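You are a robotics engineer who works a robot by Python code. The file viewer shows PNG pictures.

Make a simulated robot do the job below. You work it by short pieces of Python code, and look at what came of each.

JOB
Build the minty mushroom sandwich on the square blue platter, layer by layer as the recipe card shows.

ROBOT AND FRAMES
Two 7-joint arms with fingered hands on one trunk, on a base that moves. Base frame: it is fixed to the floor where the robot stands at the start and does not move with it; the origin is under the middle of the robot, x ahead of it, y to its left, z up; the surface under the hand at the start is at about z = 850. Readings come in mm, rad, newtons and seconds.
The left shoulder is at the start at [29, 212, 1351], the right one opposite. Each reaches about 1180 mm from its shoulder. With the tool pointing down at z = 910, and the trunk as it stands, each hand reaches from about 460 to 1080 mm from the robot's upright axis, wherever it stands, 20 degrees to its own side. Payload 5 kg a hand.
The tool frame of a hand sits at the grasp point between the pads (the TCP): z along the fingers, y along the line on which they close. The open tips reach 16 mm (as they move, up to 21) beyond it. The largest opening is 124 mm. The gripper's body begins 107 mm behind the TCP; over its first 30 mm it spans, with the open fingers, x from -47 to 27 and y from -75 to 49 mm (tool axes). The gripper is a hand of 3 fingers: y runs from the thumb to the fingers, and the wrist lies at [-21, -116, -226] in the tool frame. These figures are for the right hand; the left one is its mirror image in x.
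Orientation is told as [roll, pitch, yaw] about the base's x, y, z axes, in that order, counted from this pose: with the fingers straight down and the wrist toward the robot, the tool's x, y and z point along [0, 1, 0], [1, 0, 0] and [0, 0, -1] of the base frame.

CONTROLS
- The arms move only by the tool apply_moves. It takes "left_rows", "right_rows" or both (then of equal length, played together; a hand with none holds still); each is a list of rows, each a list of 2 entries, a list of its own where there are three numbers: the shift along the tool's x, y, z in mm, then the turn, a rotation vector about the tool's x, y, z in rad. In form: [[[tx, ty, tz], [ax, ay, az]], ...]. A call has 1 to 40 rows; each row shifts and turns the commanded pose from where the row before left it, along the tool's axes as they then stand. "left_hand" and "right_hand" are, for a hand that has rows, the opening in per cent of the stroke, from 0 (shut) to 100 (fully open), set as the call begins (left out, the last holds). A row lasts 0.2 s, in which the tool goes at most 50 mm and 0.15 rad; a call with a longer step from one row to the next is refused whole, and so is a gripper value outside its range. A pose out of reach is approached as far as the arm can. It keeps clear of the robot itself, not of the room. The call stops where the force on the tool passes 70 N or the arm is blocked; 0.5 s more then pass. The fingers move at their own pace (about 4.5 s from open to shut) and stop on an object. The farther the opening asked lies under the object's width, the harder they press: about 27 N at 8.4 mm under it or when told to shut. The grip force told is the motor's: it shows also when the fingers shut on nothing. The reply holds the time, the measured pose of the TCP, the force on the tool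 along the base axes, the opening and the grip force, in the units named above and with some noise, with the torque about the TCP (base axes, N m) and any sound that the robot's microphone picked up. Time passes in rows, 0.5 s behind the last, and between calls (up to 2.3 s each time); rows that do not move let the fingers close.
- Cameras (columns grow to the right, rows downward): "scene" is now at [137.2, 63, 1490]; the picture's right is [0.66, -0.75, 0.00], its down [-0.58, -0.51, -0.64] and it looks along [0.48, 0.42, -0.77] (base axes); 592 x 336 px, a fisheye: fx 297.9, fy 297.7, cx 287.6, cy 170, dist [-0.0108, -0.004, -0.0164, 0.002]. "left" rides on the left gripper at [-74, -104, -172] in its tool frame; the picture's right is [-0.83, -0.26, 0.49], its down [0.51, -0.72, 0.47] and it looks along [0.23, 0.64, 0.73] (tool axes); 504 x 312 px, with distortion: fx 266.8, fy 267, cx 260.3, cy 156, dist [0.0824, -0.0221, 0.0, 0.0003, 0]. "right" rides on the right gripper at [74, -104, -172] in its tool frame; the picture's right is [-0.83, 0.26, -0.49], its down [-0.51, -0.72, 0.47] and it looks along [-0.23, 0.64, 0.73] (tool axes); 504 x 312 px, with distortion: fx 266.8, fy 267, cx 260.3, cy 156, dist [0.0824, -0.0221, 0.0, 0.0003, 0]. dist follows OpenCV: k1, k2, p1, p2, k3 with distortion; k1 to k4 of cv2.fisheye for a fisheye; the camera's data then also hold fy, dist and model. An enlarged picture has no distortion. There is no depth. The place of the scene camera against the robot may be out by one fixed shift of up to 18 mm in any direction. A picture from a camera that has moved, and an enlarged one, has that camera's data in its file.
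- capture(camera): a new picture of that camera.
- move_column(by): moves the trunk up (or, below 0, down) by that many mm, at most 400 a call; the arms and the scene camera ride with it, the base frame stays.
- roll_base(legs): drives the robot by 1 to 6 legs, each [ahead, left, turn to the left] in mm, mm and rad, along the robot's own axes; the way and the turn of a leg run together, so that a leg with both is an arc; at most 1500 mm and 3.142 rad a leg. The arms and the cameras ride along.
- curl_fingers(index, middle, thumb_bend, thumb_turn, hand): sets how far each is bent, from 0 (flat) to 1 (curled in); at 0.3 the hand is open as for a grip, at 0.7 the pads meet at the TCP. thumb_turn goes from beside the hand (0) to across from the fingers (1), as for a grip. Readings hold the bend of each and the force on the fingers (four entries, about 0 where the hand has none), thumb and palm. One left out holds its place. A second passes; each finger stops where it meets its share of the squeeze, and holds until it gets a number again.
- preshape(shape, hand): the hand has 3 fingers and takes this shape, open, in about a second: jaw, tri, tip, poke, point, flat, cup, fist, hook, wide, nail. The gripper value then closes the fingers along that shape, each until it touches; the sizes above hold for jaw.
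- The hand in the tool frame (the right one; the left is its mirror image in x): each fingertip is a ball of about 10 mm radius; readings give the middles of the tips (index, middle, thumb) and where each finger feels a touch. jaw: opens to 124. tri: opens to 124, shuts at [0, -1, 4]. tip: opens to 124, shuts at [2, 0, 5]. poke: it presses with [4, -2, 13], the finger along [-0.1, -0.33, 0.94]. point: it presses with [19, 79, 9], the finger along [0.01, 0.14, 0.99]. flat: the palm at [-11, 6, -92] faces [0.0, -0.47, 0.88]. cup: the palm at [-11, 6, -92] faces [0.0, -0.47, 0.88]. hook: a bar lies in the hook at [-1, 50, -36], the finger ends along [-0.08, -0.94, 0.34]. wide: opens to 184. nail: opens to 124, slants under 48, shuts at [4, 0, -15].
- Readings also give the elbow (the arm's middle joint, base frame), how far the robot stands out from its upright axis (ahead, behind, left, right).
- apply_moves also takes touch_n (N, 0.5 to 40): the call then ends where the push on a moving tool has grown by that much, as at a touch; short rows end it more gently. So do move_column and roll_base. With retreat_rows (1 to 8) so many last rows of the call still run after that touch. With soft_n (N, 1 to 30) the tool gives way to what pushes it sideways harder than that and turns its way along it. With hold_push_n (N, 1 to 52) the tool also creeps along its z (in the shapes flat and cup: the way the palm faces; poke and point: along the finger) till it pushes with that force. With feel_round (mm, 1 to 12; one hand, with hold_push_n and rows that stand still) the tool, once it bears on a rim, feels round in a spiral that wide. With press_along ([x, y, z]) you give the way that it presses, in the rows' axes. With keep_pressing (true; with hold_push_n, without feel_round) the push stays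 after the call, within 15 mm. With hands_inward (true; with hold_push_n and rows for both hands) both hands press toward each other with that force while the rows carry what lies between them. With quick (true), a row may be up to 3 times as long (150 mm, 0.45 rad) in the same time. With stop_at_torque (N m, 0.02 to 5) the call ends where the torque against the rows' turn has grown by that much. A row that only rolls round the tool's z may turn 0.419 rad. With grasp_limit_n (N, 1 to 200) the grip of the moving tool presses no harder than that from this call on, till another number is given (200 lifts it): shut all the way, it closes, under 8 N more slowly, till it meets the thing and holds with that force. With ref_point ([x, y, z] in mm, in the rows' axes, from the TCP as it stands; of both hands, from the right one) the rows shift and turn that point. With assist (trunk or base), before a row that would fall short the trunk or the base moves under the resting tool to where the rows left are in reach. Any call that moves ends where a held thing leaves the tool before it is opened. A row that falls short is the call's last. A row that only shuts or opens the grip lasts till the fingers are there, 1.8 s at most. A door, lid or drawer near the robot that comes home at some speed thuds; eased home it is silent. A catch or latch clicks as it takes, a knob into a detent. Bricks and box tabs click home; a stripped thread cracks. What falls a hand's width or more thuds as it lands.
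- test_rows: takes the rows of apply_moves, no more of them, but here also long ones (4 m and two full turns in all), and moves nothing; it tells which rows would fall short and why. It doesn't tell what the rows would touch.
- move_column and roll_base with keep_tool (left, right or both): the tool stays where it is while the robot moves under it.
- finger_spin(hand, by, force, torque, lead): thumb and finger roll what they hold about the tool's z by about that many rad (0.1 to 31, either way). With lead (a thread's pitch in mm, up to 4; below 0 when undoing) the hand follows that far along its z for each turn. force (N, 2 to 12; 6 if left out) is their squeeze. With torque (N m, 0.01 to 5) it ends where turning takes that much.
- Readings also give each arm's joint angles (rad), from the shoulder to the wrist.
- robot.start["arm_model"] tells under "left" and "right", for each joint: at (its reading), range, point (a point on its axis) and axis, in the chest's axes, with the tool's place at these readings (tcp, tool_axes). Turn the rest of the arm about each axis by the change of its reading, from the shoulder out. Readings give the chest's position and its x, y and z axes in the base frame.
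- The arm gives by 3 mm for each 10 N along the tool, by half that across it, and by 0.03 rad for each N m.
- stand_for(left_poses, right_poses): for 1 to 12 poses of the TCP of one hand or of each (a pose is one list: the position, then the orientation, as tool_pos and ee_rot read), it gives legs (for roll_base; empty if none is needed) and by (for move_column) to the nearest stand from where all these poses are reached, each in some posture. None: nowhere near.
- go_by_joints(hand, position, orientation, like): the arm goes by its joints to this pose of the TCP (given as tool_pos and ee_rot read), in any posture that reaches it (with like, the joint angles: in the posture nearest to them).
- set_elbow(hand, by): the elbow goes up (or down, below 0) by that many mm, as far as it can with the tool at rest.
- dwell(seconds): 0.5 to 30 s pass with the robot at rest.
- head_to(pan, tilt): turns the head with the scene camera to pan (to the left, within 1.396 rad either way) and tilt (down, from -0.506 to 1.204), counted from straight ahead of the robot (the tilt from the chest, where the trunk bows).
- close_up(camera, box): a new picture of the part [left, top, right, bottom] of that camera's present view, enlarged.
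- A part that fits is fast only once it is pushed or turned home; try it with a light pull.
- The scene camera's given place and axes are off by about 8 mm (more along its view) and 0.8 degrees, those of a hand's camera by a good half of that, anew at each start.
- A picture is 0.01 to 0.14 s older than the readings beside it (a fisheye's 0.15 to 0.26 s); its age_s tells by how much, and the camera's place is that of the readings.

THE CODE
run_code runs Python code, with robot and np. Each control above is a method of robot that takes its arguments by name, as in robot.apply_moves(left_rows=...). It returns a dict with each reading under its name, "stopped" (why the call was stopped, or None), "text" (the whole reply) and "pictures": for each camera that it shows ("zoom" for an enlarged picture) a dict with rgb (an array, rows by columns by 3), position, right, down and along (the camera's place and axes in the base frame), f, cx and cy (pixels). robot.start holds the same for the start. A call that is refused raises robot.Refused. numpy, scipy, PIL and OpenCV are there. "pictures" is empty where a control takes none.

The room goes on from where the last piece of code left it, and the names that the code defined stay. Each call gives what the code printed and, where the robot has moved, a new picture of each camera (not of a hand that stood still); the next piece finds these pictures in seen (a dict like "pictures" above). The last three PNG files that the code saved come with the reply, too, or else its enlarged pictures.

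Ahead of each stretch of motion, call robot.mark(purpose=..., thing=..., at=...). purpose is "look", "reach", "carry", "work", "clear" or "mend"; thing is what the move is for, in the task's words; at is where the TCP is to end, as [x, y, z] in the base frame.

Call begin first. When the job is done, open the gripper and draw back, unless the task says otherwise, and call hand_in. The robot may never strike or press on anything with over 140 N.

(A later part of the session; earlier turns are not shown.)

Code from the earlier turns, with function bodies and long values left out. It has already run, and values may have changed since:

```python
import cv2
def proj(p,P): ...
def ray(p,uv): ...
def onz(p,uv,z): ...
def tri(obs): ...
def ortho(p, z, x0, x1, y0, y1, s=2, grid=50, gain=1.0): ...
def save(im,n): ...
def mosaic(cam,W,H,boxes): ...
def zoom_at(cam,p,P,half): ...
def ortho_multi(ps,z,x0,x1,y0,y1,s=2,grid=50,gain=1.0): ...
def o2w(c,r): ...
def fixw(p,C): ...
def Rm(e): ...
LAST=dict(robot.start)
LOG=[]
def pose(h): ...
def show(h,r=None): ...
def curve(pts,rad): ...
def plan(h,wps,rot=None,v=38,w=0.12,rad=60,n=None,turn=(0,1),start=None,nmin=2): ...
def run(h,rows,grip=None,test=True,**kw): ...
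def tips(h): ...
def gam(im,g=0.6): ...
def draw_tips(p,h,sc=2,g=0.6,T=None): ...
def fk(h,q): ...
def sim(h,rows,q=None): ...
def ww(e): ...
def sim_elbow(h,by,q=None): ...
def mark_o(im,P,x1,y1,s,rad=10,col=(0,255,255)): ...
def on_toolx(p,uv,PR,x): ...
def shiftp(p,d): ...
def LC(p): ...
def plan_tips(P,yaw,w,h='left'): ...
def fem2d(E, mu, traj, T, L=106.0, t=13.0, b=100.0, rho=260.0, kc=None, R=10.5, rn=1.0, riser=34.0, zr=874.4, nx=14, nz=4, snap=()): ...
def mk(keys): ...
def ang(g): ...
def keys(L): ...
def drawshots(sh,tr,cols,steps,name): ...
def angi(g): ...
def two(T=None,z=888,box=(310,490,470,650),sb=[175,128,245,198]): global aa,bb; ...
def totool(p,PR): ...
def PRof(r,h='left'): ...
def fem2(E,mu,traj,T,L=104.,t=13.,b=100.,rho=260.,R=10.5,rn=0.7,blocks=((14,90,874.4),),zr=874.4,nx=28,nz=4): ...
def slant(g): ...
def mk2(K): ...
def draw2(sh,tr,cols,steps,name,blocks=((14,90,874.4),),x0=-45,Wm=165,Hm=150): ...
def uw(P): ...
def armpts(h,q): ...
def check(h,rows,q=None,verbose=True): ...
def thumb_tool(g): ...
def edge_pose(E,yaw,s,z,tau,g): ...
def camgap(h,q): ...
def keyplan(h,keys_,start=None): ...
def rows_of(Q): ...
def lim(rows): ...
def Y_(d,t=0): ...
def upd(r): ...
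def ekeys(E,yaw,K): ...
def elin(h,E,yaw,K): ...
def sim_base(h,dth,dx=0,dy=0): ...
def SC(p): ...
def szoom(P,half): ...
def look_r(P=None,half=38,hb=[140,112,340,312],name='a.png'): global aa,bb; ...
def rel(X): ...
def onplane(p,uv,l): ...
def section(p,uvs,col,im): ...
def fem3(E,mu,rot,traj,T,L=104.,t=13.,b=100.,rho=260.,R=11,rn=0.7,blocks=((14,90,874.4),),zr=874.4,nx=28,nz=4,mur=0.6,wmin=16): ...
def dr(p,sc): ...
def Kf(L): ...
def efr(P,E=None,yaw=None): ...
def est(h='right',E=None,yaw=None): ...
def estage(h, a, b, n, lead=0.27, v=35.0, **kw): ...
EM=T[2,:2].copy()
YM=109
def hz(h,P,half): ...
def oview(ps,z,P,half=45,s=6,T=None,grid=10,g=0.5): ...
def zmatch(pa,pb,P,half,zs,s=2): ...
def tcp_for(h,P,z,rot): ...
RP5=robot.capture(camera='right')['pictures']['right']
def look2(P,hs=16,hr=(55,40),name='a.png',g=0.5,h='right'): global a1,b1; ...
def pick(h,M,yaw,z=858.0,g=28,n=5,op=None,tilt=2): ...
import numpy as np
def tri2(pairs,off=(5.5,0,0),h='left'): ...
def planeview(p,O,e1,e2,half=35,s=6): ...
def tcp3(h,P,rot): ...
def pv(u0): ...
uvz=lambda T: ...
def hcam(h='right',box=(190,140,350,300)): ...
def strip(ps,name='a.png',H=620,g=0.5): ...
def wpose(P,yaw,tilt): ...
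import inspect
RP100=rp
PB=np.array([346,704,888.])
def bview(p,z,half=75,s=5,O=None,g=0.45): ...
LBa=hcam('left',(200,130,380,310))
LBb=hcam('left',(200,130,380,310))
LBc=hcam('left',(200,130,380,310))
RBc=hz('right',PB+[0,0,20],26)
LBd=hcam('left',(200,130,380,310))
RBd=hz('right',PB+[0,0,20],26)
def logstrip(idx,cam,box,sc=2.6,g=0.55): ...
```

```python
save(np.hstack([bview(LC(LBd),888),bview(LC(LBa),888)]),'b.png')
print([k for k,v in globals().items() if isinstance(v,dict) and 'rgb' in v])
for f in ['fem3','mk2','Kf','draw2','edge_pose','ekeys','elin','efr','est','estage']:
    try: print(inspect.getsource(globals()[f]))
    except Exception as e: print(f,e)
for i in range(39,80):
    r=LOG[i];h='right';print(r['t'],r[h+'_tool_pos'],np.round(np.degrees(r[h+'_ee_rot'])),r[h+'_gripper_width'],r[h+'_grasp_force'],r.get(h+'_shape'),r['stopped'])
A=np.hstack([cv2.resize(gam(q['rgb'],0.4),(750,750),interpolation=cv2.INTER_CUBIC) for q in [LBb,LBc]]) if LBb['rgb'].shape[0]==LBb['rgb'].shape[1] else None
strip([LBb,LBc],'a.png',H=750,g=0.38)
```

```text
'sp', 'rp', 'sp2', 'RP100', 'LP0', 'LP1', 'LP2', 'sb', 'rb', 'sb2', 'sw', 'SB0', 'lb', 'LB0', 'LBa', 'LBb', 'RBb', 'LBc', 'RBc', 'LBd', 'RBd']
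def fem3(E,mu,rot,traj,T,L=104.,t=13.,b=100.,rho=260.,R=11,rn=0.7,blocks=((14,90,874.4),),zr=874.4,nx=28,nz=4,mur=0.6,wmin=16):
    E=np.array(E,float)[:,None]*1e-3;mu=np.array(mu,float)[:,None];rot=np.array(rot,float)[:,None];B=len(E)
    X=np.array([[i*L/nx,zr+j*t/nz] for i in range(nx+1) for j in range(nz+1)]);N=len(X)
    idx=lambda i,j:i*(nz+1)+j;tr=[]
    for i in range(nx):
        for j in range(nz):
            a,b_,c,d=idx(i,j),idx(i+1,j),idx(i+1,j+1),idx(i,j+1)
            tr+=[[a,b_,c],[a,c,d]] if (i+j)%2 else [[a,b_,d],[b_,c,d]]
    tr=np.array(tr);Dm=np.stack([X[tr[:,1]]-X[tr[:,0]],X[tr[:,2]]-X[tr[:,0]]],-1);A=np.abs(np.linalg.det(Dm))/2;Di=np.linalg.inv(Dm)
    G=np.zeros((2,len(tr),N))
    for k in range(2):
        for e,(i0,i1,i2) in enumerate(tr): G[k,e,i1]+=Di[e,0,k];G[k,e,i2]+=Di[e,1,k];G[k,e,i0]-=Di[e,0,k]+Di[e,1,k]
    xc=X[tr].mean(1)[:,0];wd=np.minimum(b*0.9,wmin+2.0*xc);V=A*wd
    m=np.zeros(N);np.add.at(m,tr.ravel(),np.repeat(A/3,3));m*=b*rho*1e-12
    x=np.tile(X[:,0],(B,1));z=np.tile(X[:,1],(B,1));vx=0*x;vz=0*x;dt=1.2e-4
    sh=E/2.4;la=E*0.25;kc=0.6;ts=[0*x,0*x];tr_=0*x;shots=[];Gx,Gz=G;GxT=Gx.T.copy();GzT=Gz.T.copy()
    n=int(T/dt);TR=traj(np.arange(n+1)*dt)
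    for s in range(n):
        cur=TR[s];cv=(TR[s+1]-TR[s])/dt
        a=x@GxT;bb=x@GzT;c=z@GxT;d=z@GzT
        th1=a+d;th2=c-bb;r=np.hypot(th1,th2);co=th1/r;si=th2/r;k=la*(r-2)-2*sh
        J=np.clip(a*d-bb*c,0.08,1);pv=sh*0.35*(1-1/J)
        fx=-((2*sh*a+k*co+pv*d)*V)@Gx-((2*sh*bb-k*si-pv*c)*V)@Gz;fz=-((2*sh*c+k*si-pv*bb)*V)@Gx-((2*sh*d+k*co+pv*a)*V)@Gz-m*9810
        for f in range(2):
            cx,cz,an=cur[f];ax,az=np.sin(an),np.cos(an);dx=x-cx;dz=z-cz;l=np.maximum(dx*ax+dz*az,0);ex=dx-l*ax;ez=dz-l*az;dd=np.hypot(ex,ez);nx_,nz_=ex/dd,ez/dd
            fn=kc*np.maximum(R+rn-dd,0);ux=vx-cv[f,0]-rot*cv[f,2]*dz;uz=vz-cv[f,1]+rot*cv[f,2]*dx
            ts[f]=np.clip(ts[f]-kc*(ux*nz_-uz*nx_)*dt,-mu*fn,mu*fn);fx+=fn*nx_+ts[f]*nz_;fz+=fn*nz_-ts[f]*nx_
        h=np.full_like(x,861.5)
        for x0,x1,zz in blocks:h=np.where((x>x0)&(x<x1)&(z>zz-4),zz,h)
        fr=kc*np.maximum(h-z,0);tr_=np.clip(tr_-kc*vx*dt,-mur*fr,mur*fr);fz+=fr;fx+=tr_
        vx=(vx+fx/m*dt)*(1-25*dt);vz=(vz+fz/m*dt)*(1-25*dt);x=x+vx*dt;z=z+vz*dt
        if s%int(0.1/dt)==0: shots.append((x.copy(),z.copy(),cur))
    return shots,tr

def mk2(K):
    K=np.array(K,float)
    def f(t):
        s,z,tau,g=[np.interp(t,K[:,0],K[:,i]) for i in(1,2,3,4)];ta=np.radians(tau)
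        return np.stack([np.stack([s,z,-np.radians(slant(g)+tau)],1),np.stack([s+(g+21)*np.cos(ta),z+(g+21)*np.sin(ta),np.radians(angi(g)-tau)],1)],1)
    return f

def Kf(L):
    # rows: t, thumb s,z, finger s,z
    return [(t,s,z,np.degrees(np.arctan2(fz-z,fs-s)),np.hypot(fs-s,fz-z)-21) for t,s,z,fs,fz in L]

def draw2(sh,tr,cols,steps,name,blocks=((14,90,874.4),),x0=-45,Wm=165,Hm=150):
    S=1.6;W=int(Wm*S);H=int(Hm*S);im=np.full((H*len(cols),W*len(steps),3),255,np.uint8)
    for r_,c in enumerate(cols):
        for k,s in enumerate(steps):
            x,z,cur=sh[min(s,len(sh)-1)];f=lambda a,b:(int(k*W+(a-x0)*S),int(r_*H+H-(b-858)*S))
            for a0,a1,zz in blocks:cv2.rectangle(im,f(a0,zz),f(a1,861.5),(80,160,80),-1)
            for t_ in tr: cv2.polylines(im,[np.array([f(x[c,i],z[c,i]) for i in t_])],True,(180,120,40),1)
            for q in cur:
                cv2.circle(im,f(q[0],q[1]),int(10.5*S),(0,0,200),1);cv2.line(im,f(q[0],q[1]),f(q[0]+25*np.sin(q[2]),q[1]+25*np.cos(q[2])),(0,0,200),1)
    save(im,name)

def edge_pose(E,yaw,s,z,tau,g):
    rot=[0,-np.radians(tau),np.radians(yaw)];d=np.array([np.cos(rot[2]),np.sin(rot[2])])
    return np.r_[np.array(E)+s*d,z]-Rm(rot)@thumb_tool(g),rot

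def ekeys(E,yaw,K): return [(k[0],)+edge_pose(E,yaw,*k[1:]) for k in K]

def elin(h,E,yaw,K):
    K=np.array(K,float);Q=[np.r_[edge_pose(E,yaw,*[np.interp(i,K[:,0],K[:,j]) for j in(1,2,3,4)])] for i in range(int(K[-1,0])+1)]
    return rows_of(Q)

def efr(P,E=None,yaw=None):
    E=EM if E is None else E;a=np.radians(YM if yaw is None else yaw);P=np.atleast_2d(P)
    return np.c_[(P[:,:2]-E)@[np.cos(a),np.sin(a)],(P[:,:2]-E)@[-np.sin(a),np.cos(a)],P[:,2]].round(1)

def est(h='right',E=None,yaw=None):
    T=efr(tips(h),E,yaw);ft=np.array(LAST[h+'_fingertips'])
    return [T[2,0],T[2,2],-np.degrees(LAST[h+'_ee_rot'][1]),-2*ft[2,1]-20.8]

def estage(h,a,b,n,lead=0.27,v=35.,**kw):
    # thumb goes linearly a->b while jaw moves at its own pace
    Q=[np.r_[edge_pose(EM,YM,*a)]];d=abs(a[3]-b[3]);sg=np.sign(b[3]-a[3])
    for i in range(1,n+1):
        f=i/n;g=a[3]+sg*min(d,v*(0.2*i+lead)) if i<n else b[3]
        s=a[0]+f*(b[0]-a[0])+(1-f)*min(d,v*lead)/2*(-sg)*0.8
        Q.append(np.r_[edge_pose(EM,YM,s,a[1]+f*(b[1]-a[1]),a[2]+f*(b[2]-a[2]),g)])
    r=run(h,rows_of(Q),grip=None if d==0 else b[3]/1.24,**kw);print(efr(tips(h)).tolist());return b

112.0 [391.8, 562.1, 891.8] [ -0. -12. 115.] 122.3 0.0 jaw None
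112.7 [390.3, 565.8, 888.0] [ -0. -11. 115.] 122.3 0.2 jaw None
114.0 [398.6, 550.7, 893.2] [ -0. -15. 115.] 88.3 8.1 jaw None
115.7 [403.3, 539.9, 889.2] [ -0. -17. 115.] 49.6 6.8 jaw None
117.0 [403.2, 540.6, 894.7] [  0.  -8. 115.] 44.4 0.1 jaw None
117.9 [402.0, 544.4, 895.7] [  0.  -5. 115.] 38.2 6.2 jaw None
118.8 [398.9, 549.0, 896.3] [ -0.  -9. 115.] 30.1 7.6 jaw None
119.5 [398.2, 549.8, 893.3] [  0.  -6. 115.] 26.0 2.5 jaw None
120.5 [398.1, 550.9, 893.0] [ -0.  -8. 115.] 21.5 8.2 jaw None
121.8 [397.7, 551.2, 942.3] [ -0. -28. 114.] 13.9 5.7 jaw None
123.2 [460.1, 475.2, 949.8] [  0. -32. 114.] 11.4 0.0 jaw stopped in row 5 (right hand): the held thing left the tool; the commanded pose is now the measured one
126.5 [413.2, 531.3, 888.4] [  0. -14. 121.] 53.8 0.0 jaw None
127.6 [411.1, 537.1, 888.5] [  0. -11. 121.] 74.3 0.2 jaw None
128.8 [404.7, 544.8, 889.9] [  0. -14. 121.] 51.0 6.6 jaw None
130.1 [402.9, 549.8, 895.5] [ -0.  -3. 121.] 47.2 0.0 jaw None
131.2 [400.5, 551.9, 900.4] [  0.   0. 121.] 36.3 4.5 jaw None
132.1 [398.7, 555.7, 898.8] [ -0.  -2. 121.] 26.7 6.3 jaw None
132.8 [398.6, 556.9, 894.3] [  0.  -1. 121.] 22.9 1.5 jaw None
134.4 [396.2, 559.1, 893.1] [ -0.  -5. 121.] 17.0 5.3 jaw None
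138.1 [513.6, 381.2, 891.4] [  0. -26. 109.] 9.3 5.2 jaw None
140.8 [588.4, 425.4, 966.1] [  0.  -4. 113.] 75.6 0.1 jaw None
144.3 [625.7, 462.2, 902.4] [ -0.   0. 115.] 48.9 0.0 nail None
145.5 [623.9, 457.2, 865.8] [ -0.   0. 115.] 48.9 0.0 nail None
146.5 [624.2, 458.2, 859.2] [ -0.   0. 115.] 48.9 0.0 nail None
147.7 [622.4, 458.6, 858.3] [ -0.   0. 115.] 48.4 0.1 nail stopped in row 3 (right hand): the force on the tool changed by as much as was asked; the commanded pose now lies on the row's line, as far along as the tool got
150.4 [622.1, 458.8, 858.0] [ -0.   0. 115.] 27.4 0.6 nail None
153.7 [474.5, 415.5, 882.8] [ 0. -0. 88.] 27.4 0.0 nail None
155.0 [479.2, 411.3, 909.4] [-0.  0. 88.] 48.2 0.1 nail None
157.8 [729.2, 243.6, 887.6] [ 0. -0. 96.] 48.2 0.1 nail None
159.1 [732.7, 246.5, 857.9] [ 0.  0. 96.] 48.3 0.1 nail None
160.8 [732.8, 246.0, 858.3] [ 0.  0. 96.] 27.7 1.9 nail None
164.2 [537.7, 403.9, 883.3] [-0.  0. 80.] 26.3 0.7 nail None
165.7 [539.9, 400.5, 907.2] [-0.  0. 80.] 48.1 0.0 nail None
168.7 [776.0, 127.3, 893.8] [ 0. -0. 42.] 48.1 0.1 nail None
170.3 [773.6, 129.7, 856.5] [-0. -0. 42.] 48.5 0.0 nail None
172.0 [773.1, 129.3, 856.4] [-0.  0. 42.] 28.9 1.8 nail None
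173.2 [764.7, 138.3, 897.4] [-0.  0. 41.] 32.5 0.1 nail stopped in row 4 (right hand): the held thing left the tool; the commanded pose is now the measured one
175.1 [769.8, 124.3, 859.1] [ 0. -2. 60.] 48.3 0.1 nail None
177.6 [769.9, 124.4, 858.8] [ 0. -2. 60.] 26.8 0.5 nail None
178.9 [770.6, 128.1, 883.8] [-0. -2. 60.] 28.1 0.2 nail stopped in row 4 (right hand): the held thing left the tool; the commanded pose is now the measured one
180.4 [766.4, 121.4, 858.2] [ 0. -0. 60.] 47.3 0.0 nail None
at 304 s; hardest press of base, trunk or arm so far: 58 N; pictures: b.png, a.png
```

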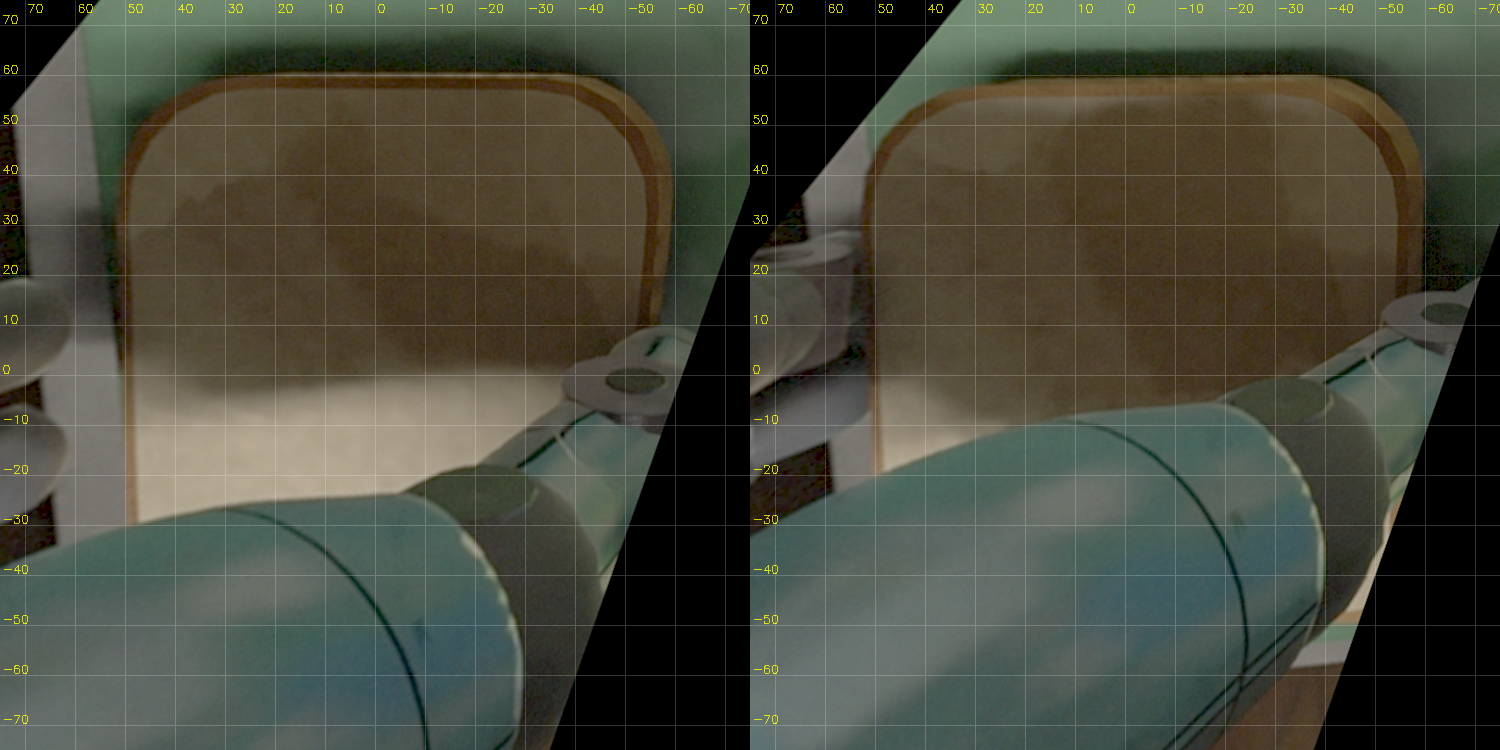

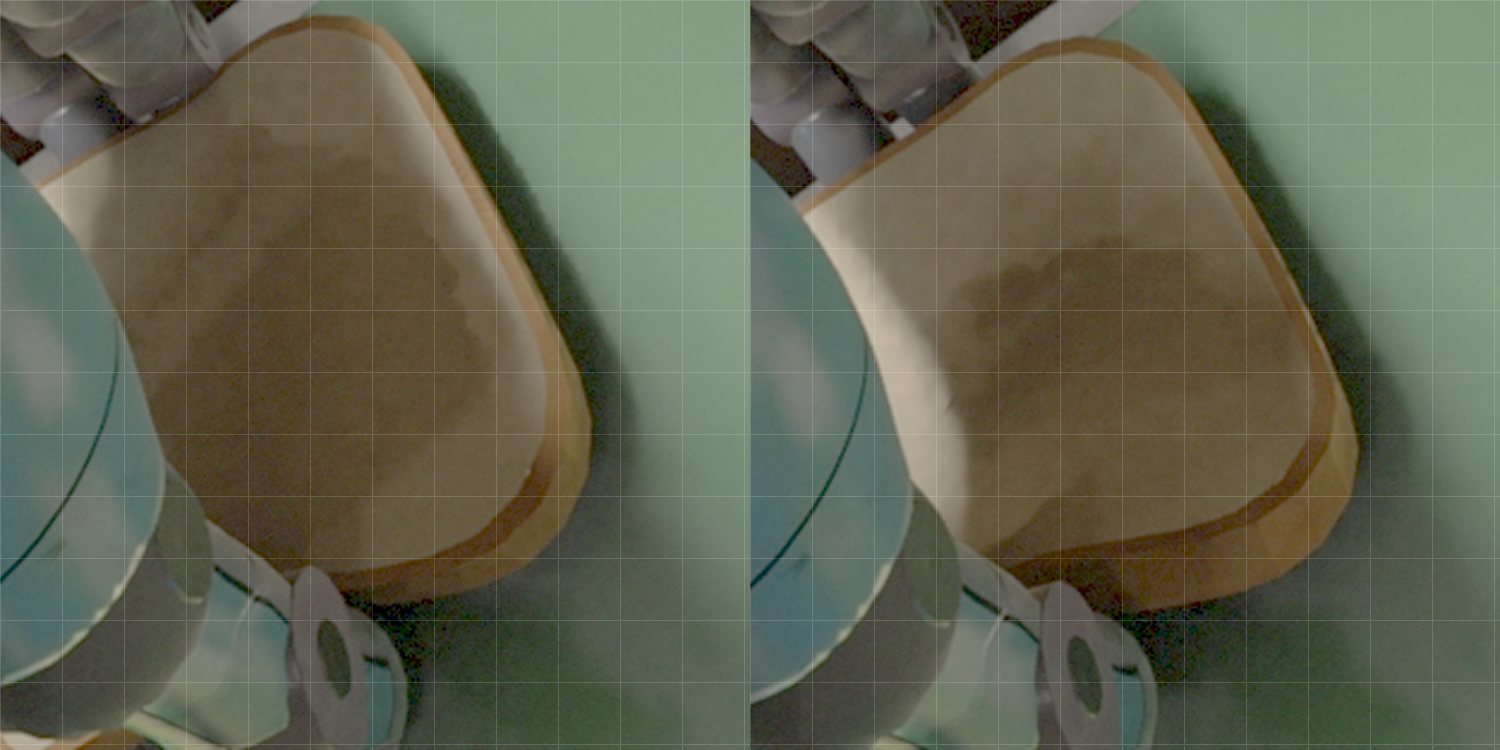

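```python
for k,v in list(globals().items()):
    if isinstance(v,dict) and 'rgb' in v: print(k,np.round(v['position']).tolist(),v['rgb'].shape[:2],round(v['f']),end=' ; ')
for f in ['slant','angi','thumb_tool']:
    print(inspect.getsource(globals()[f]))
import os;print(os.cpu_count())
```

```text
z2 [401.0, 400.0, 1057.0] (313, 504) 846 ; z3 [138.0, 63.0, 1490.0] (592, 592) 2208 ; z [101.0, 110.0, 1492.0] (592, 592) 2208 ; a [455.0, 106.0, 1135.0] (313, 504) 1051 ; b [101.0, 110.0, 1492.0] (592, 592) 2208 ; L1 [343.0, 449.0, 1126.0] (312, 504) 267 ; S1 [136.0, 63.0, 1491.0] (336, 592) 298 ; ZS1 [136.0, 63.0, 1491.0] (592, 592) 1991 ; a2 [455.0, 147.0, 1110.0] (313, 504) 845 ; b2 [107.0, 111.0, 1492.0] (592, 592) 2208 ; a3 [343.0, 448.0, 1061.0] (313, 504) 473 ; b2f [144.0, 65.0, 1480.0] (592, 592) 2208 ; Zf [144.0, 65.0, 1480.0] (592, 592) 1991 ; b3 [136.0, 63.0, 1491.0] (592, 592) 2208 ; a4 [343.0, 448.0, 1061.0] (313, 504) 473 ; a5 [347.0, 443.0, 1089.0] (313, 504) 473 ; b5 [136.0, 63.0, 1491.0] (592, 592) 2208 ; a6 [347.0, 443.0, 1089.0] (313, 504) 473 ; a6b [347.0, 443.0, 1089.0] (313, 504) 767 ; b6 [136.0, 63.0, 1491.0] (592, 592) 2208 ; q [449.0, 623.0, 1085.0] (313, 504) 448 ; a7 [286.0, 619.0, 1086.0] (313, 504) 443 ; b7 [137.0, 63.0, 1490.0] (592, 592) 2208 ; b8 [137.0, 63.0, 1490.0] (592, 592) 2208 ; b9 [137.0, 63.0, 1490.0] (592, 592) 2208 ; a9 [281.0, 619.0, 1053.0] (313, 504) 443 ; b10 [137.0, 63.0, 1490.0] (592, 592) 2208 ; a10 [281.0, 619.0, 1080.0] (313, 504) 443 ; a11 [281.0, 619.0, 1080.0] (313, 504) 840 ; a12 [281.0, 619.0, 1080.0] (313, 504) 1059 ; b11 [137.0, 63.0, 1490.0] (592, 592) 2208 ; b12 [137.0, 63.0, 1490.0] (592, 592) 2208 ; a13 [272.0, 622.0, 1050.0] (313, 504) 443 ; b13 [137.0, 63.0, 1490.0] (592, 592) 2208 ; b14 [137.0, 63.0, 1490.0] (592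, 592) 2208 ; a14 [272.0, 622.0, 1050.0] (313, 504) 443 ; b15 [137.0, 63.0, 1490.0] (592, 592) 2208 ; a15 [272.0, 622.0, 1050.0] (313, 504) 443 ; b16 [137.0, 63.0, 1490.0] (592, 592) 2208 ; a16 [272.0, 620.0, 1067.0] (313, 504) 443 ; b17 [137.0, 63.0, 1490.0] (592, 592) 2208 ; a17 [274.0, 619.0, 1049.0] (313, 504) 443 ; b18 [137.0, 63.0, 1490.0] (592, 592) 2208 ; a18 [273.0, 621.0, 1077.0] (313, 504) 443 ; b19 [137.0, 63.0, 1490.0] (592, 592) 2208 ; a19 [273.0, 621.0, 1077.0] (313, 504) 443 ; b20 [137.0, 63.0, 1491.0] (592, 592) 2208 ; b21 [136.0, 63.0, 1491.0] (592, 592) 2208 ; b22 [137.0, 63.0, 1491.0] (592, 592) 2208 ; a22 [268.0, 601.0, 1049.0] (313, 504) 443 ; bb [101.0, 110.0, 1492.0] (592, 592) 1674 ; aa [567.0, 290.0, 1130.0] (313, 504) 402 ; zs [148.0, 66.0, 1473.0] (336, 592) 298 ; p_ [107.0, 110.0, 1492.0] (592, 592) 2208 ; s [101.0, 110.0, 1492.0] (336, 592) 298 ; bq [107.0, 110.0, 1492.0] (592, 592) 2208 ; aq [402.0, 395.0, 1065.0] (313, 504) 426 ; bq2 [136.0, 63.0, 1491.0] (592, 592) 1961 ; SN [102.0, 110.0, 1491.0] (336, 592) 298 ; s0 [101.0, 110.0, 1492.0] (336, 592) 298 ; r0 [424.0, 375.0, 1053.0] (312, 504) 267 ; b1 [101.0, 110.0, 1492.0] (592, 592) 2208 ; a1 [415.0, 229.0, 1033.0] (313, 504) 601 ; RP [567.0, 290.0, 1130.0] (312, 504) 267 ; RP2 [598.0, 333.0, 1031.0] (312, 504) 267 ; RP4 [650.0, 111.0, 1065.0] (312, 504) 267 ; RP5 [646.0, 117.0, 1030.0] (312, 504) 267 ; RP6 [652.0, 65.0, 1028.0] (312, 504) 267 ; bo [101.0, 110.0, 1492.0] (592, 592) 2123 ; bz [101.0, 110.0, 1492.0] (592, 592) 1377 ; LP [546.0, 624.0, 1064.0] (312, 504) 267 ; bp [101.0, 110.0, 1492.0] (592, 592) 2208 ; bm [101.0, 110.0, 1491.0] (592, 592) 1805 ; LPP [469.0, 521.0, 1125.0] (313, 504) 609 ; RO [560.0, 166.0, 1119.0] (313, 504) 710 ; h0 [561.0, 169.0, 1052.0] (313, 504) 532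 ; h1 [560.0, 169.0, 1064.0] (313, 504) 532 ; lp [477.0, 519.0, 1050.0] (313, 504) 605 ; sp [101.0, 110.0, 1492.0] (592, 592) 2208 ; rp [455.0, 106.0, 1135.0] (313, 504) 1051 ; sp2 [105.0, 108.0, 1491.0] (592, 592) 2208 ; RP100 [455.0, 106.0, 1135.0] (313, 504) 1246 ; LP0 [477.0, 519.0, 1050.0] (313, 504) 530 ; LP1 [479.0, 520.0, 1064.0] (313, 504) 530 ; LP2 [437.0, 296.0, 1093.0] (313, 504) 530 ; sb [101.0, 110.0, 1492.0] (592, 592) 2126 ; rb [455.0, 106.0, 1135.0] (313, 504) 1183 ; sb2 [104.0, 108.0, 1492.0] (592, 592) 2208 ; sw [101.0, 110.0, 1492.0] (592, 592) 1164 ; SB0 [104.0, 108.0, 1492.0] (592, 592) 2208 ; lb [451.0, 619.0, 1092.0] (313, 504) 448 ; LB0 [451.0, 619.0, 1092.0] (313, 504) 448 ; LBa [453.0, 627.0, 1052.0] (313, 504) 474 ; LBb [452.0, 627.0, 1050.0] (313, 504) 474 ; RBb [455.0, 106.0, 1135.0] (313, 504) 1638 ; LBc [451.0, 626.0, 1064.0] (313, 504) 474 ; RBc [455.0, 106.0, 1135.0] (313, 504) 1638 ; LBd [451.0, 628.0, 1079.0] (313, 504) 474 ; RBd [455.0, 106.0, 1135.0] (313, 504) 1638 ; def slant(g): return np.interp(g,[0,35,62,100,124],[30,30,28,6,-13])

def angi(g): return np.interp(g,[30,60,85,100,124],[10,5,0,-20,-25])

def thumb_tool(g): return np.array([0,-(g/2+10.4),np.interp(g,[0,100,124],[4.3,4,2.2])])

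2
at 304 s; hardest press of base, trunk or arm so far: 58 N; pictures: none, as the robot has not moved
```

```python
def tile(ps,names,H=370,n=4,g=0.6):
    o=[]
    for q,nm in zip(ps,names):
        im=gam(q['rgb'],g);h_,w_=im.shape[:2];c0=(w_-h_)//2;im=np.ascontiguousarray(cv2.resize(im[:,c0:c0+h_],(H,H),interpolation=cv2.INTER_AREA));cv2.putText(im,nm,(5,20),0,0.7,(255,255,0),2);o.append(im)
    while len(o)%n:o.append(0*o[0])
    return np.vstack([np.hstack(o[i:i+n]) for i in range(0,len(o),n)])
nm=['b3','b5','b9','b10','b12','b13','b14','b15','b16','b17','b18','b19','b20','b21','b22','a22']
save(tile([globals()[k] for k in nm],nm),'a.png')
```

```text
at 304 s; hardest press of base, trunk or arm so far: 58 N; pictures: a.png
```

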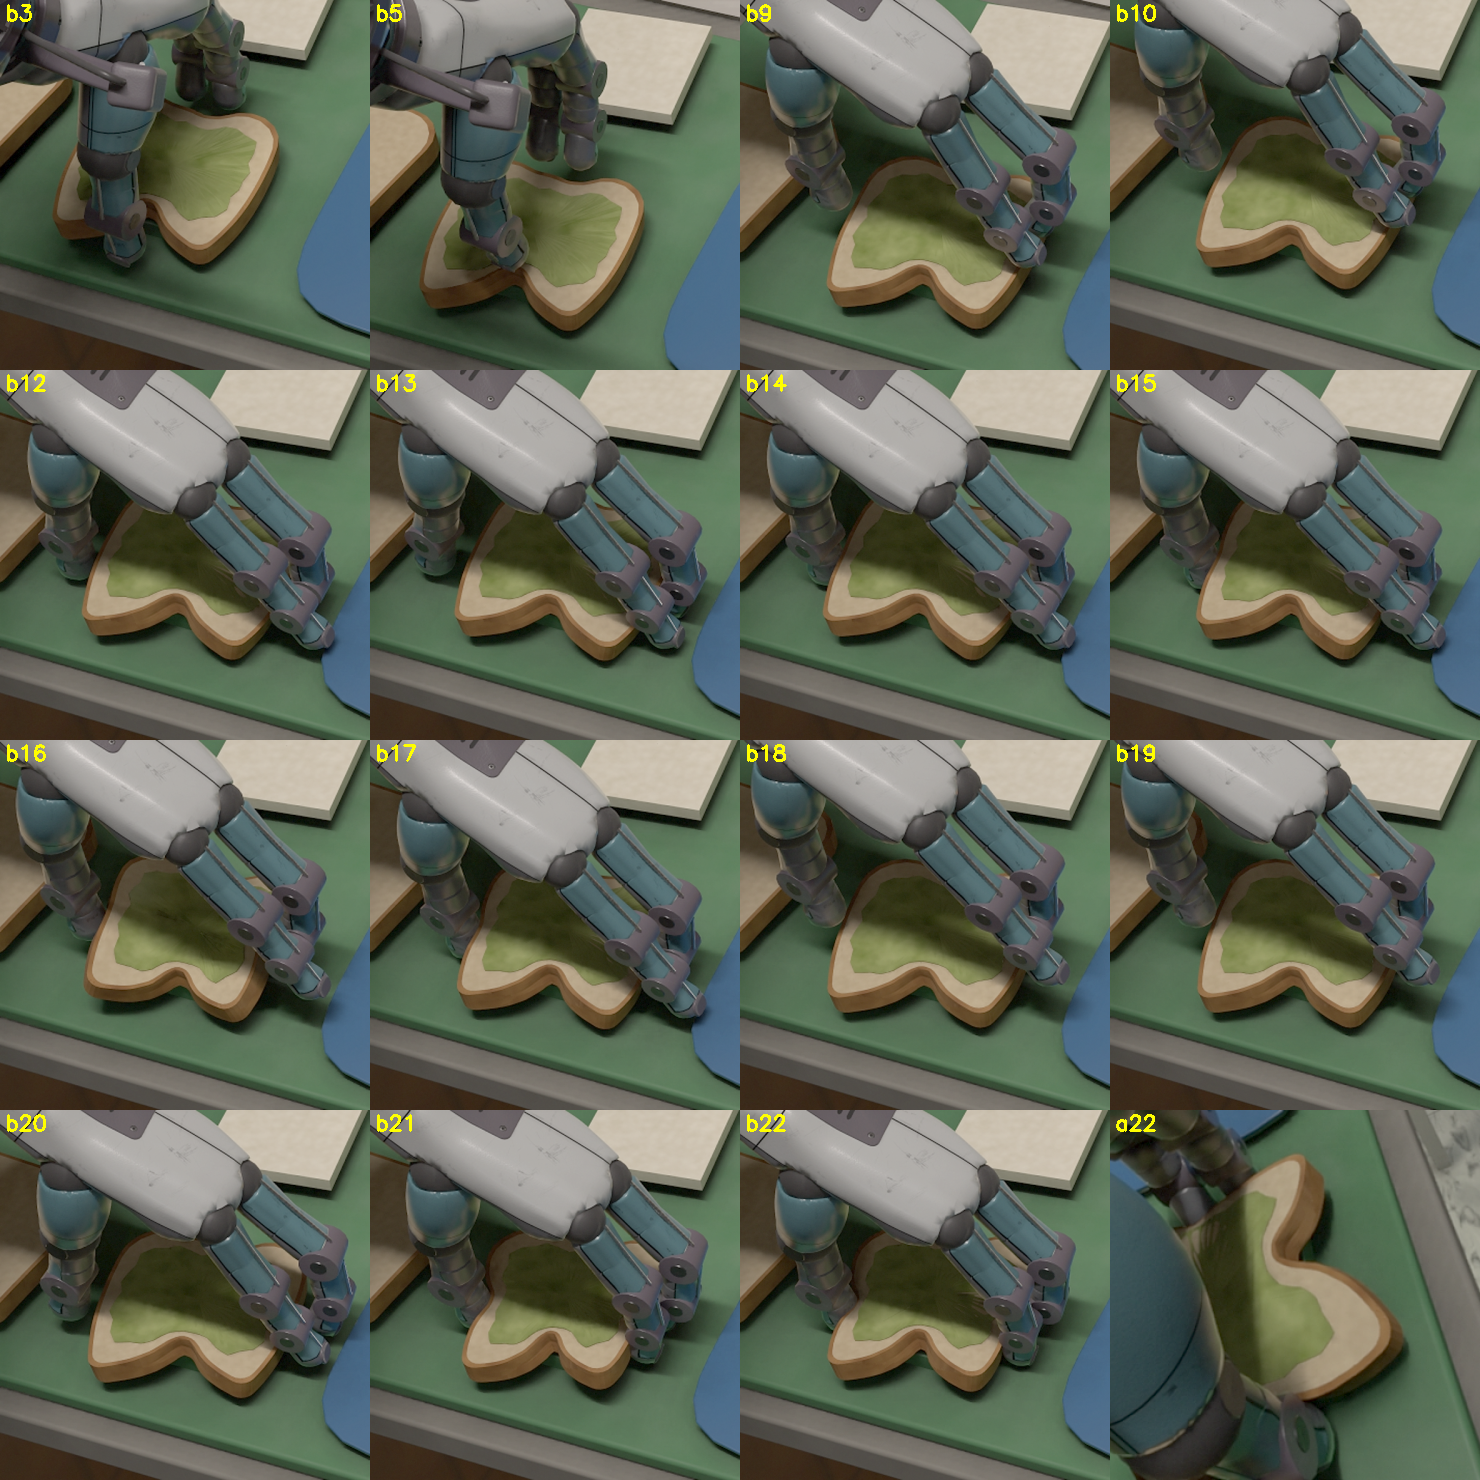

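```python
def ltips(r,h): return np.array(r[h+'_tool_pos'])+np.array(r[h+'_fingertips'])@Rm(r[h+'_ee_rot']).T
print(EM,YM)
E0=ltips(LOG[40],'right')[2,:2]
for i in range(39,50): print(LOG[i]['t'],efr(ltips(LOG[i],'right'),E0,115)[:,[0,2]].tolist(),LOG[i]['right_gripper_width'],LOG[i]['right_grasp_force'],LOG[i]['right_force'],LOG[i]['right_finger forces'][4])
for i in range(50,59): print(LOG[i]['t'],efr(ltips(LOG[i],'right'))[:,[0,2]].tolist(),LOG[i]['right_gripper_width'],LOG[i]['right_grasp_force'],LOG[i]['right_force'],LOG[i]['right_finger forces'][4])
import time
t0=time.time()
Es=[8,8,8,20,20,20,50,50,50];mus=[0.3,0.6,1.0]*3
K=[(0,-14,875,0,115),(0.2,-3.5,875,0,94),(0.3,-3.5,875,0,94),(0.6,-4,891,0,95),(0.7,-4,891,0,95),(1.0,-4,905,0,95),(1.2,-4,915,0,95)]
BL=((18,90,874.4),)
sh,tr=fem3(Es,mus,[1]*9,mk2(K),1.21,L=108.,blocks=BL,wmin=30)
draw2(sh,tr,range(9),[0,3,7,8,10,12],'a.png',blocks=BL,x0=-25,Wm=160,Hm=75);print(time.time()-t0)
```

```text
[516.06 373.09] 109
112.0 [[133.0, 898.6], [137.9, 902.2], [-2.8, 875.8]] 122.3 0.0 [0.4, 1.0, -1.2] 0.0
112.7 [[137.0, 894.6], [142.0, 898.2], [0.0, 871.4]] 122.3 0.2 [0.9, 0.1, 0.4] 1.3
114.0 [[103.8, 900.0], [104.7, 901.6], [4.6, 875.4]] 88.3 8.1 [1.0, -2.9, 4.2] 4.3
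115.7 [[76.4, 893.4], [76.4, 894.8], [10.5, 875.9]] 49.6 6.8 [0.1, 0.3, 0.5] 0.0
117.0 [[76.4, 894.3], [76.1, 894.3], [9.0, 886.3]] 44.4 0.1 [-0.2, -0.2, 1.8] 0.0
117.9 [[74.2, 894.1], [76.5, 893.7], [24.4, 891.6]] 38.2 6.2 [0.1, -1.1, 1.8] 0.1
118.8 [[73.4, 896.7], [77.6, 895.9], [35.7, 891.2]] 30.1 7.6 [-0.1, 0.7, 1.3] 0.1
119.5 [[74.1, 891.2], [75.8, 891.2], [37.2, 889.7]] 26.0 2.5 [-1.3, 0.0, 3.6] 0.1
120.5 [[72.8, 891.3], [74.0, 892.5], [42.5, 889.6]] 21.5 8.2 [0.0, 0.3, 2.3] 0.0
121.8 [[70.1, 945.8], [71.2, 946.3], [46.7, 935.6]] 13.9 5.7 [-0.6, -1.1, 0.4] 0.1
123.2 [[-23.5, 954.1], [-25.0, 954.0], [-53.0, 938.7]] 11.4 0.0 [0.6, 0.0, -0.2] 0.0
126.5 [[217.5, 893.4], [222.7, 891.8], [148.6, 876.5]] 53.8 0.0 [-0.2, -0.8, 1.2] 0.1
127.6 [[232.8, 891.8], [237.9, 891.8], [143.9, 875.5]] 74.3 0.2 [-0.4, 1.6, 0.5] 0.0
128.8 [[230.1, 893.7], [236.8, 893.5], [168.1, 879.0]] 51.0 6.6 [-1.0, 0.4, 0.0] 0.0
130.1 [[235.0, 893.2], [240.0, 892.4], [170.3, 889.3]] 47.2 0.0 [-0.1, -0.6, 1.4] 0.0
131.2 [[228.4, 896.0], [236.0, 896.4], [184.5, 898.7]] 36.3 4.5 [0.4, 0.2, 0.2] 0.1
132.1 [[228.1, 896.6], [236.0, 895.2], [194.3, 896.2]] 26.7 6.3 [-0.1, -0.3, 1.8] 0.0
132.8 [[229.2, 891.2], [236.4, 891.1], [191.8, 891.0]] 22.9 1.5 [1.6, -0.2, 3.6] 0.0
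134.4 [[228.6, 890.7], [234.5, 891.7], [200.3, 889.1]] 17.0 5.3 [0.3, 0.3, 2.4] 0.1
138.1 [[21.9, 892.6], [23.2, 893.2], [0.0, 884.6]] 9.3 5.2 [-0.4, 0.1, 1.4] 0.5
3.711552619934082
at 304 s; hardest press of base, trunk or arm so far: 58 N; pictures: a.png
```

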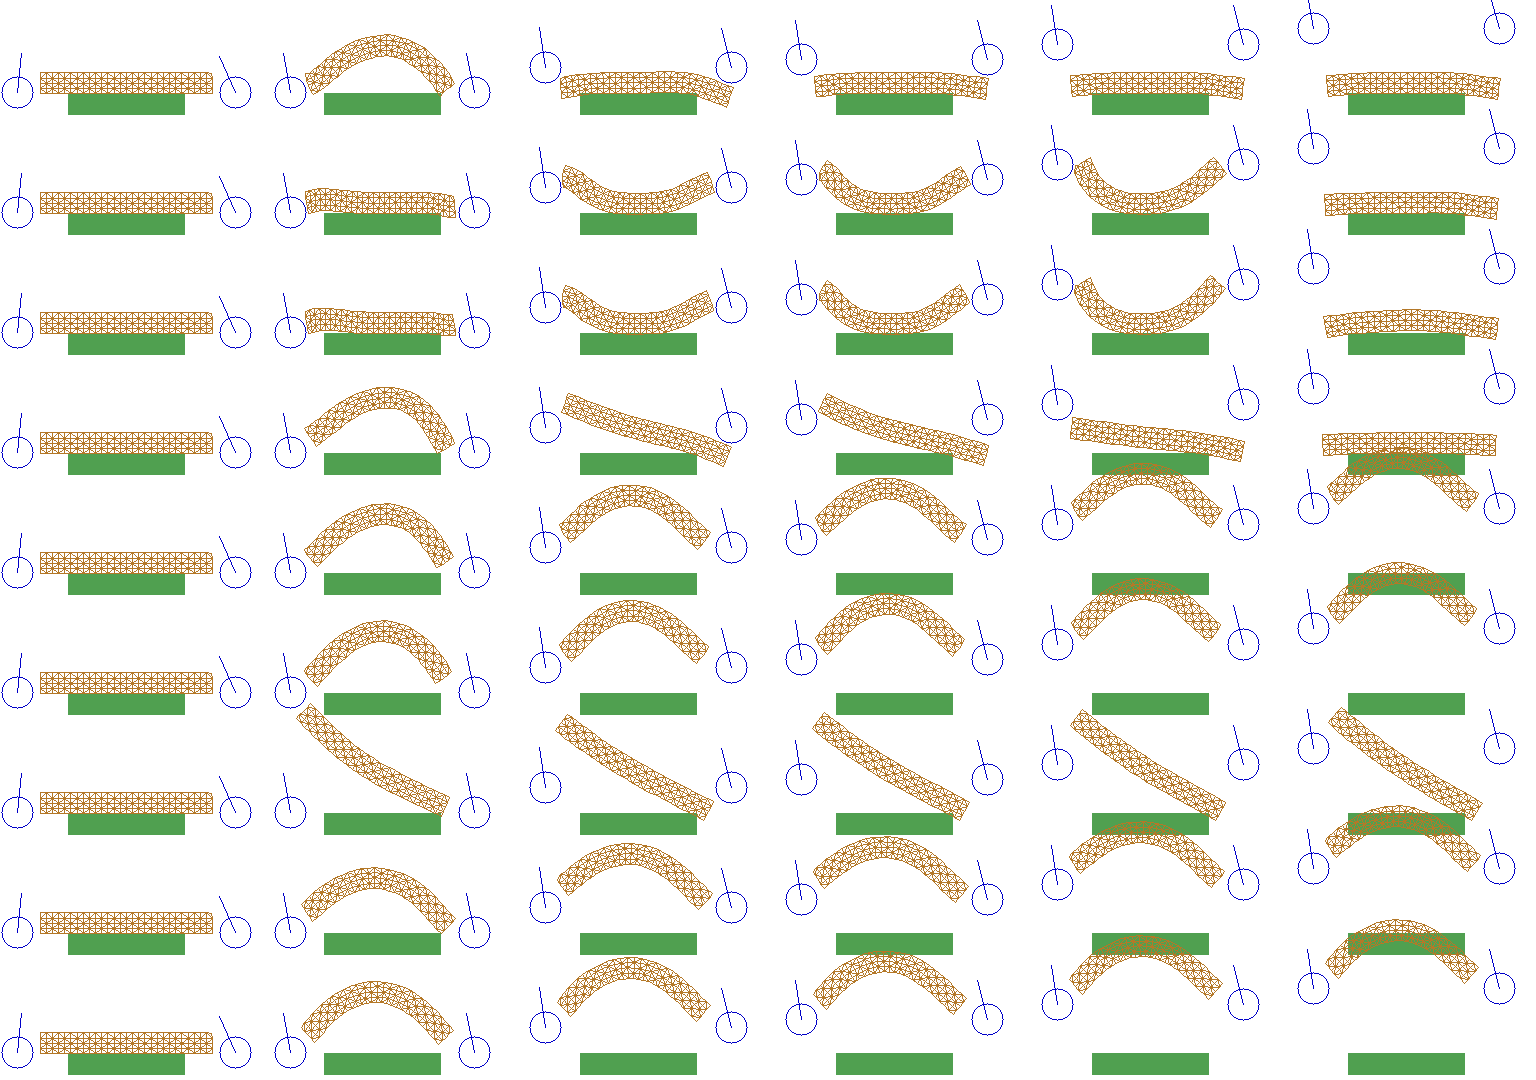

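```python
def toolview(p,pos,rot,x,y0=-100,y1=100,z0=-90,z1=25,s=3.6,g=0.45):
    ys=y0+np.arange(int((y1-y0)*s))/s;zs=z0+np.arange(int((z1-z0)*s))/s;Zz,Yy=np.meshgrid(zs,ys,indexing='ij')
    P=np.array(pos)+np.stack([np.full_like(Yy,x),Yy,Zz],-1)@Rm(rot).T
    uv=proj(p,P).astype(np.float32);im=np.ascontiguousarray(gam(cv2.remap(p['rgb'],uv[...,0],uv[...,1],cv2.INTER_CUBIC),g));ov=im.copy()
    for y in range(y0,y1,10):
        c=int((y-y0)*s);cv2.line(ov,(c,0),(c,im.shape[0]),(255,255,255),1);cv2.putText(im,str(y),(c+1,10),0,0.33,(255,255,0),1)
    for z in range(z0,z1,10):
        c=int((z-z0)*s);cv2.line(ov,(0,c),(im.shape[1],c),(255,255,255),1);cv2.putText(im,str(z),(1,c-1),0,0.33,(255,255,0),1)
    return cv2.addWeighted(ov,0.15,im,0.85,0)
pos=[530.6,633.9,879.8];rot=[0.003,0.001,0.519]
A=np.hstack([toolview(RP100,pos,rot,-12),toolview(RP100,pos,rot,-18)])
sr=szoom(pose('right')[0]+[0,0,30],45);sr=dict(sr);sr['position']=np.array(sr['position'])+[6,0.5,0]
rr_=robot.capture(camera='right')['pictures']['right']
B=np.hstack([toolview(sr,LAST['right_tool_pos'],LAST['right_ee_rot'],12),toolview(rr_,LAST['right_tool_pos'],LAST['right_ee_rot'],12)])
# nail at 48 from a kept right-camera picture
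i5=[r for r in LOG if abs(r['t']-159.1)<0.05][0]
C=np.hstack([toolview(RP5,i5['right_tool_pos'],i5['right_ee_rot'],14),toolview(RP5,i5['right_tool_pos'],i5['right_ee_rot'],3)])
save(np.vstack([A,B,C]),'a.png')
```

```text
at 304 s; hardest press of base, trunk or arm so far: 58 N; pictures: a.png
```

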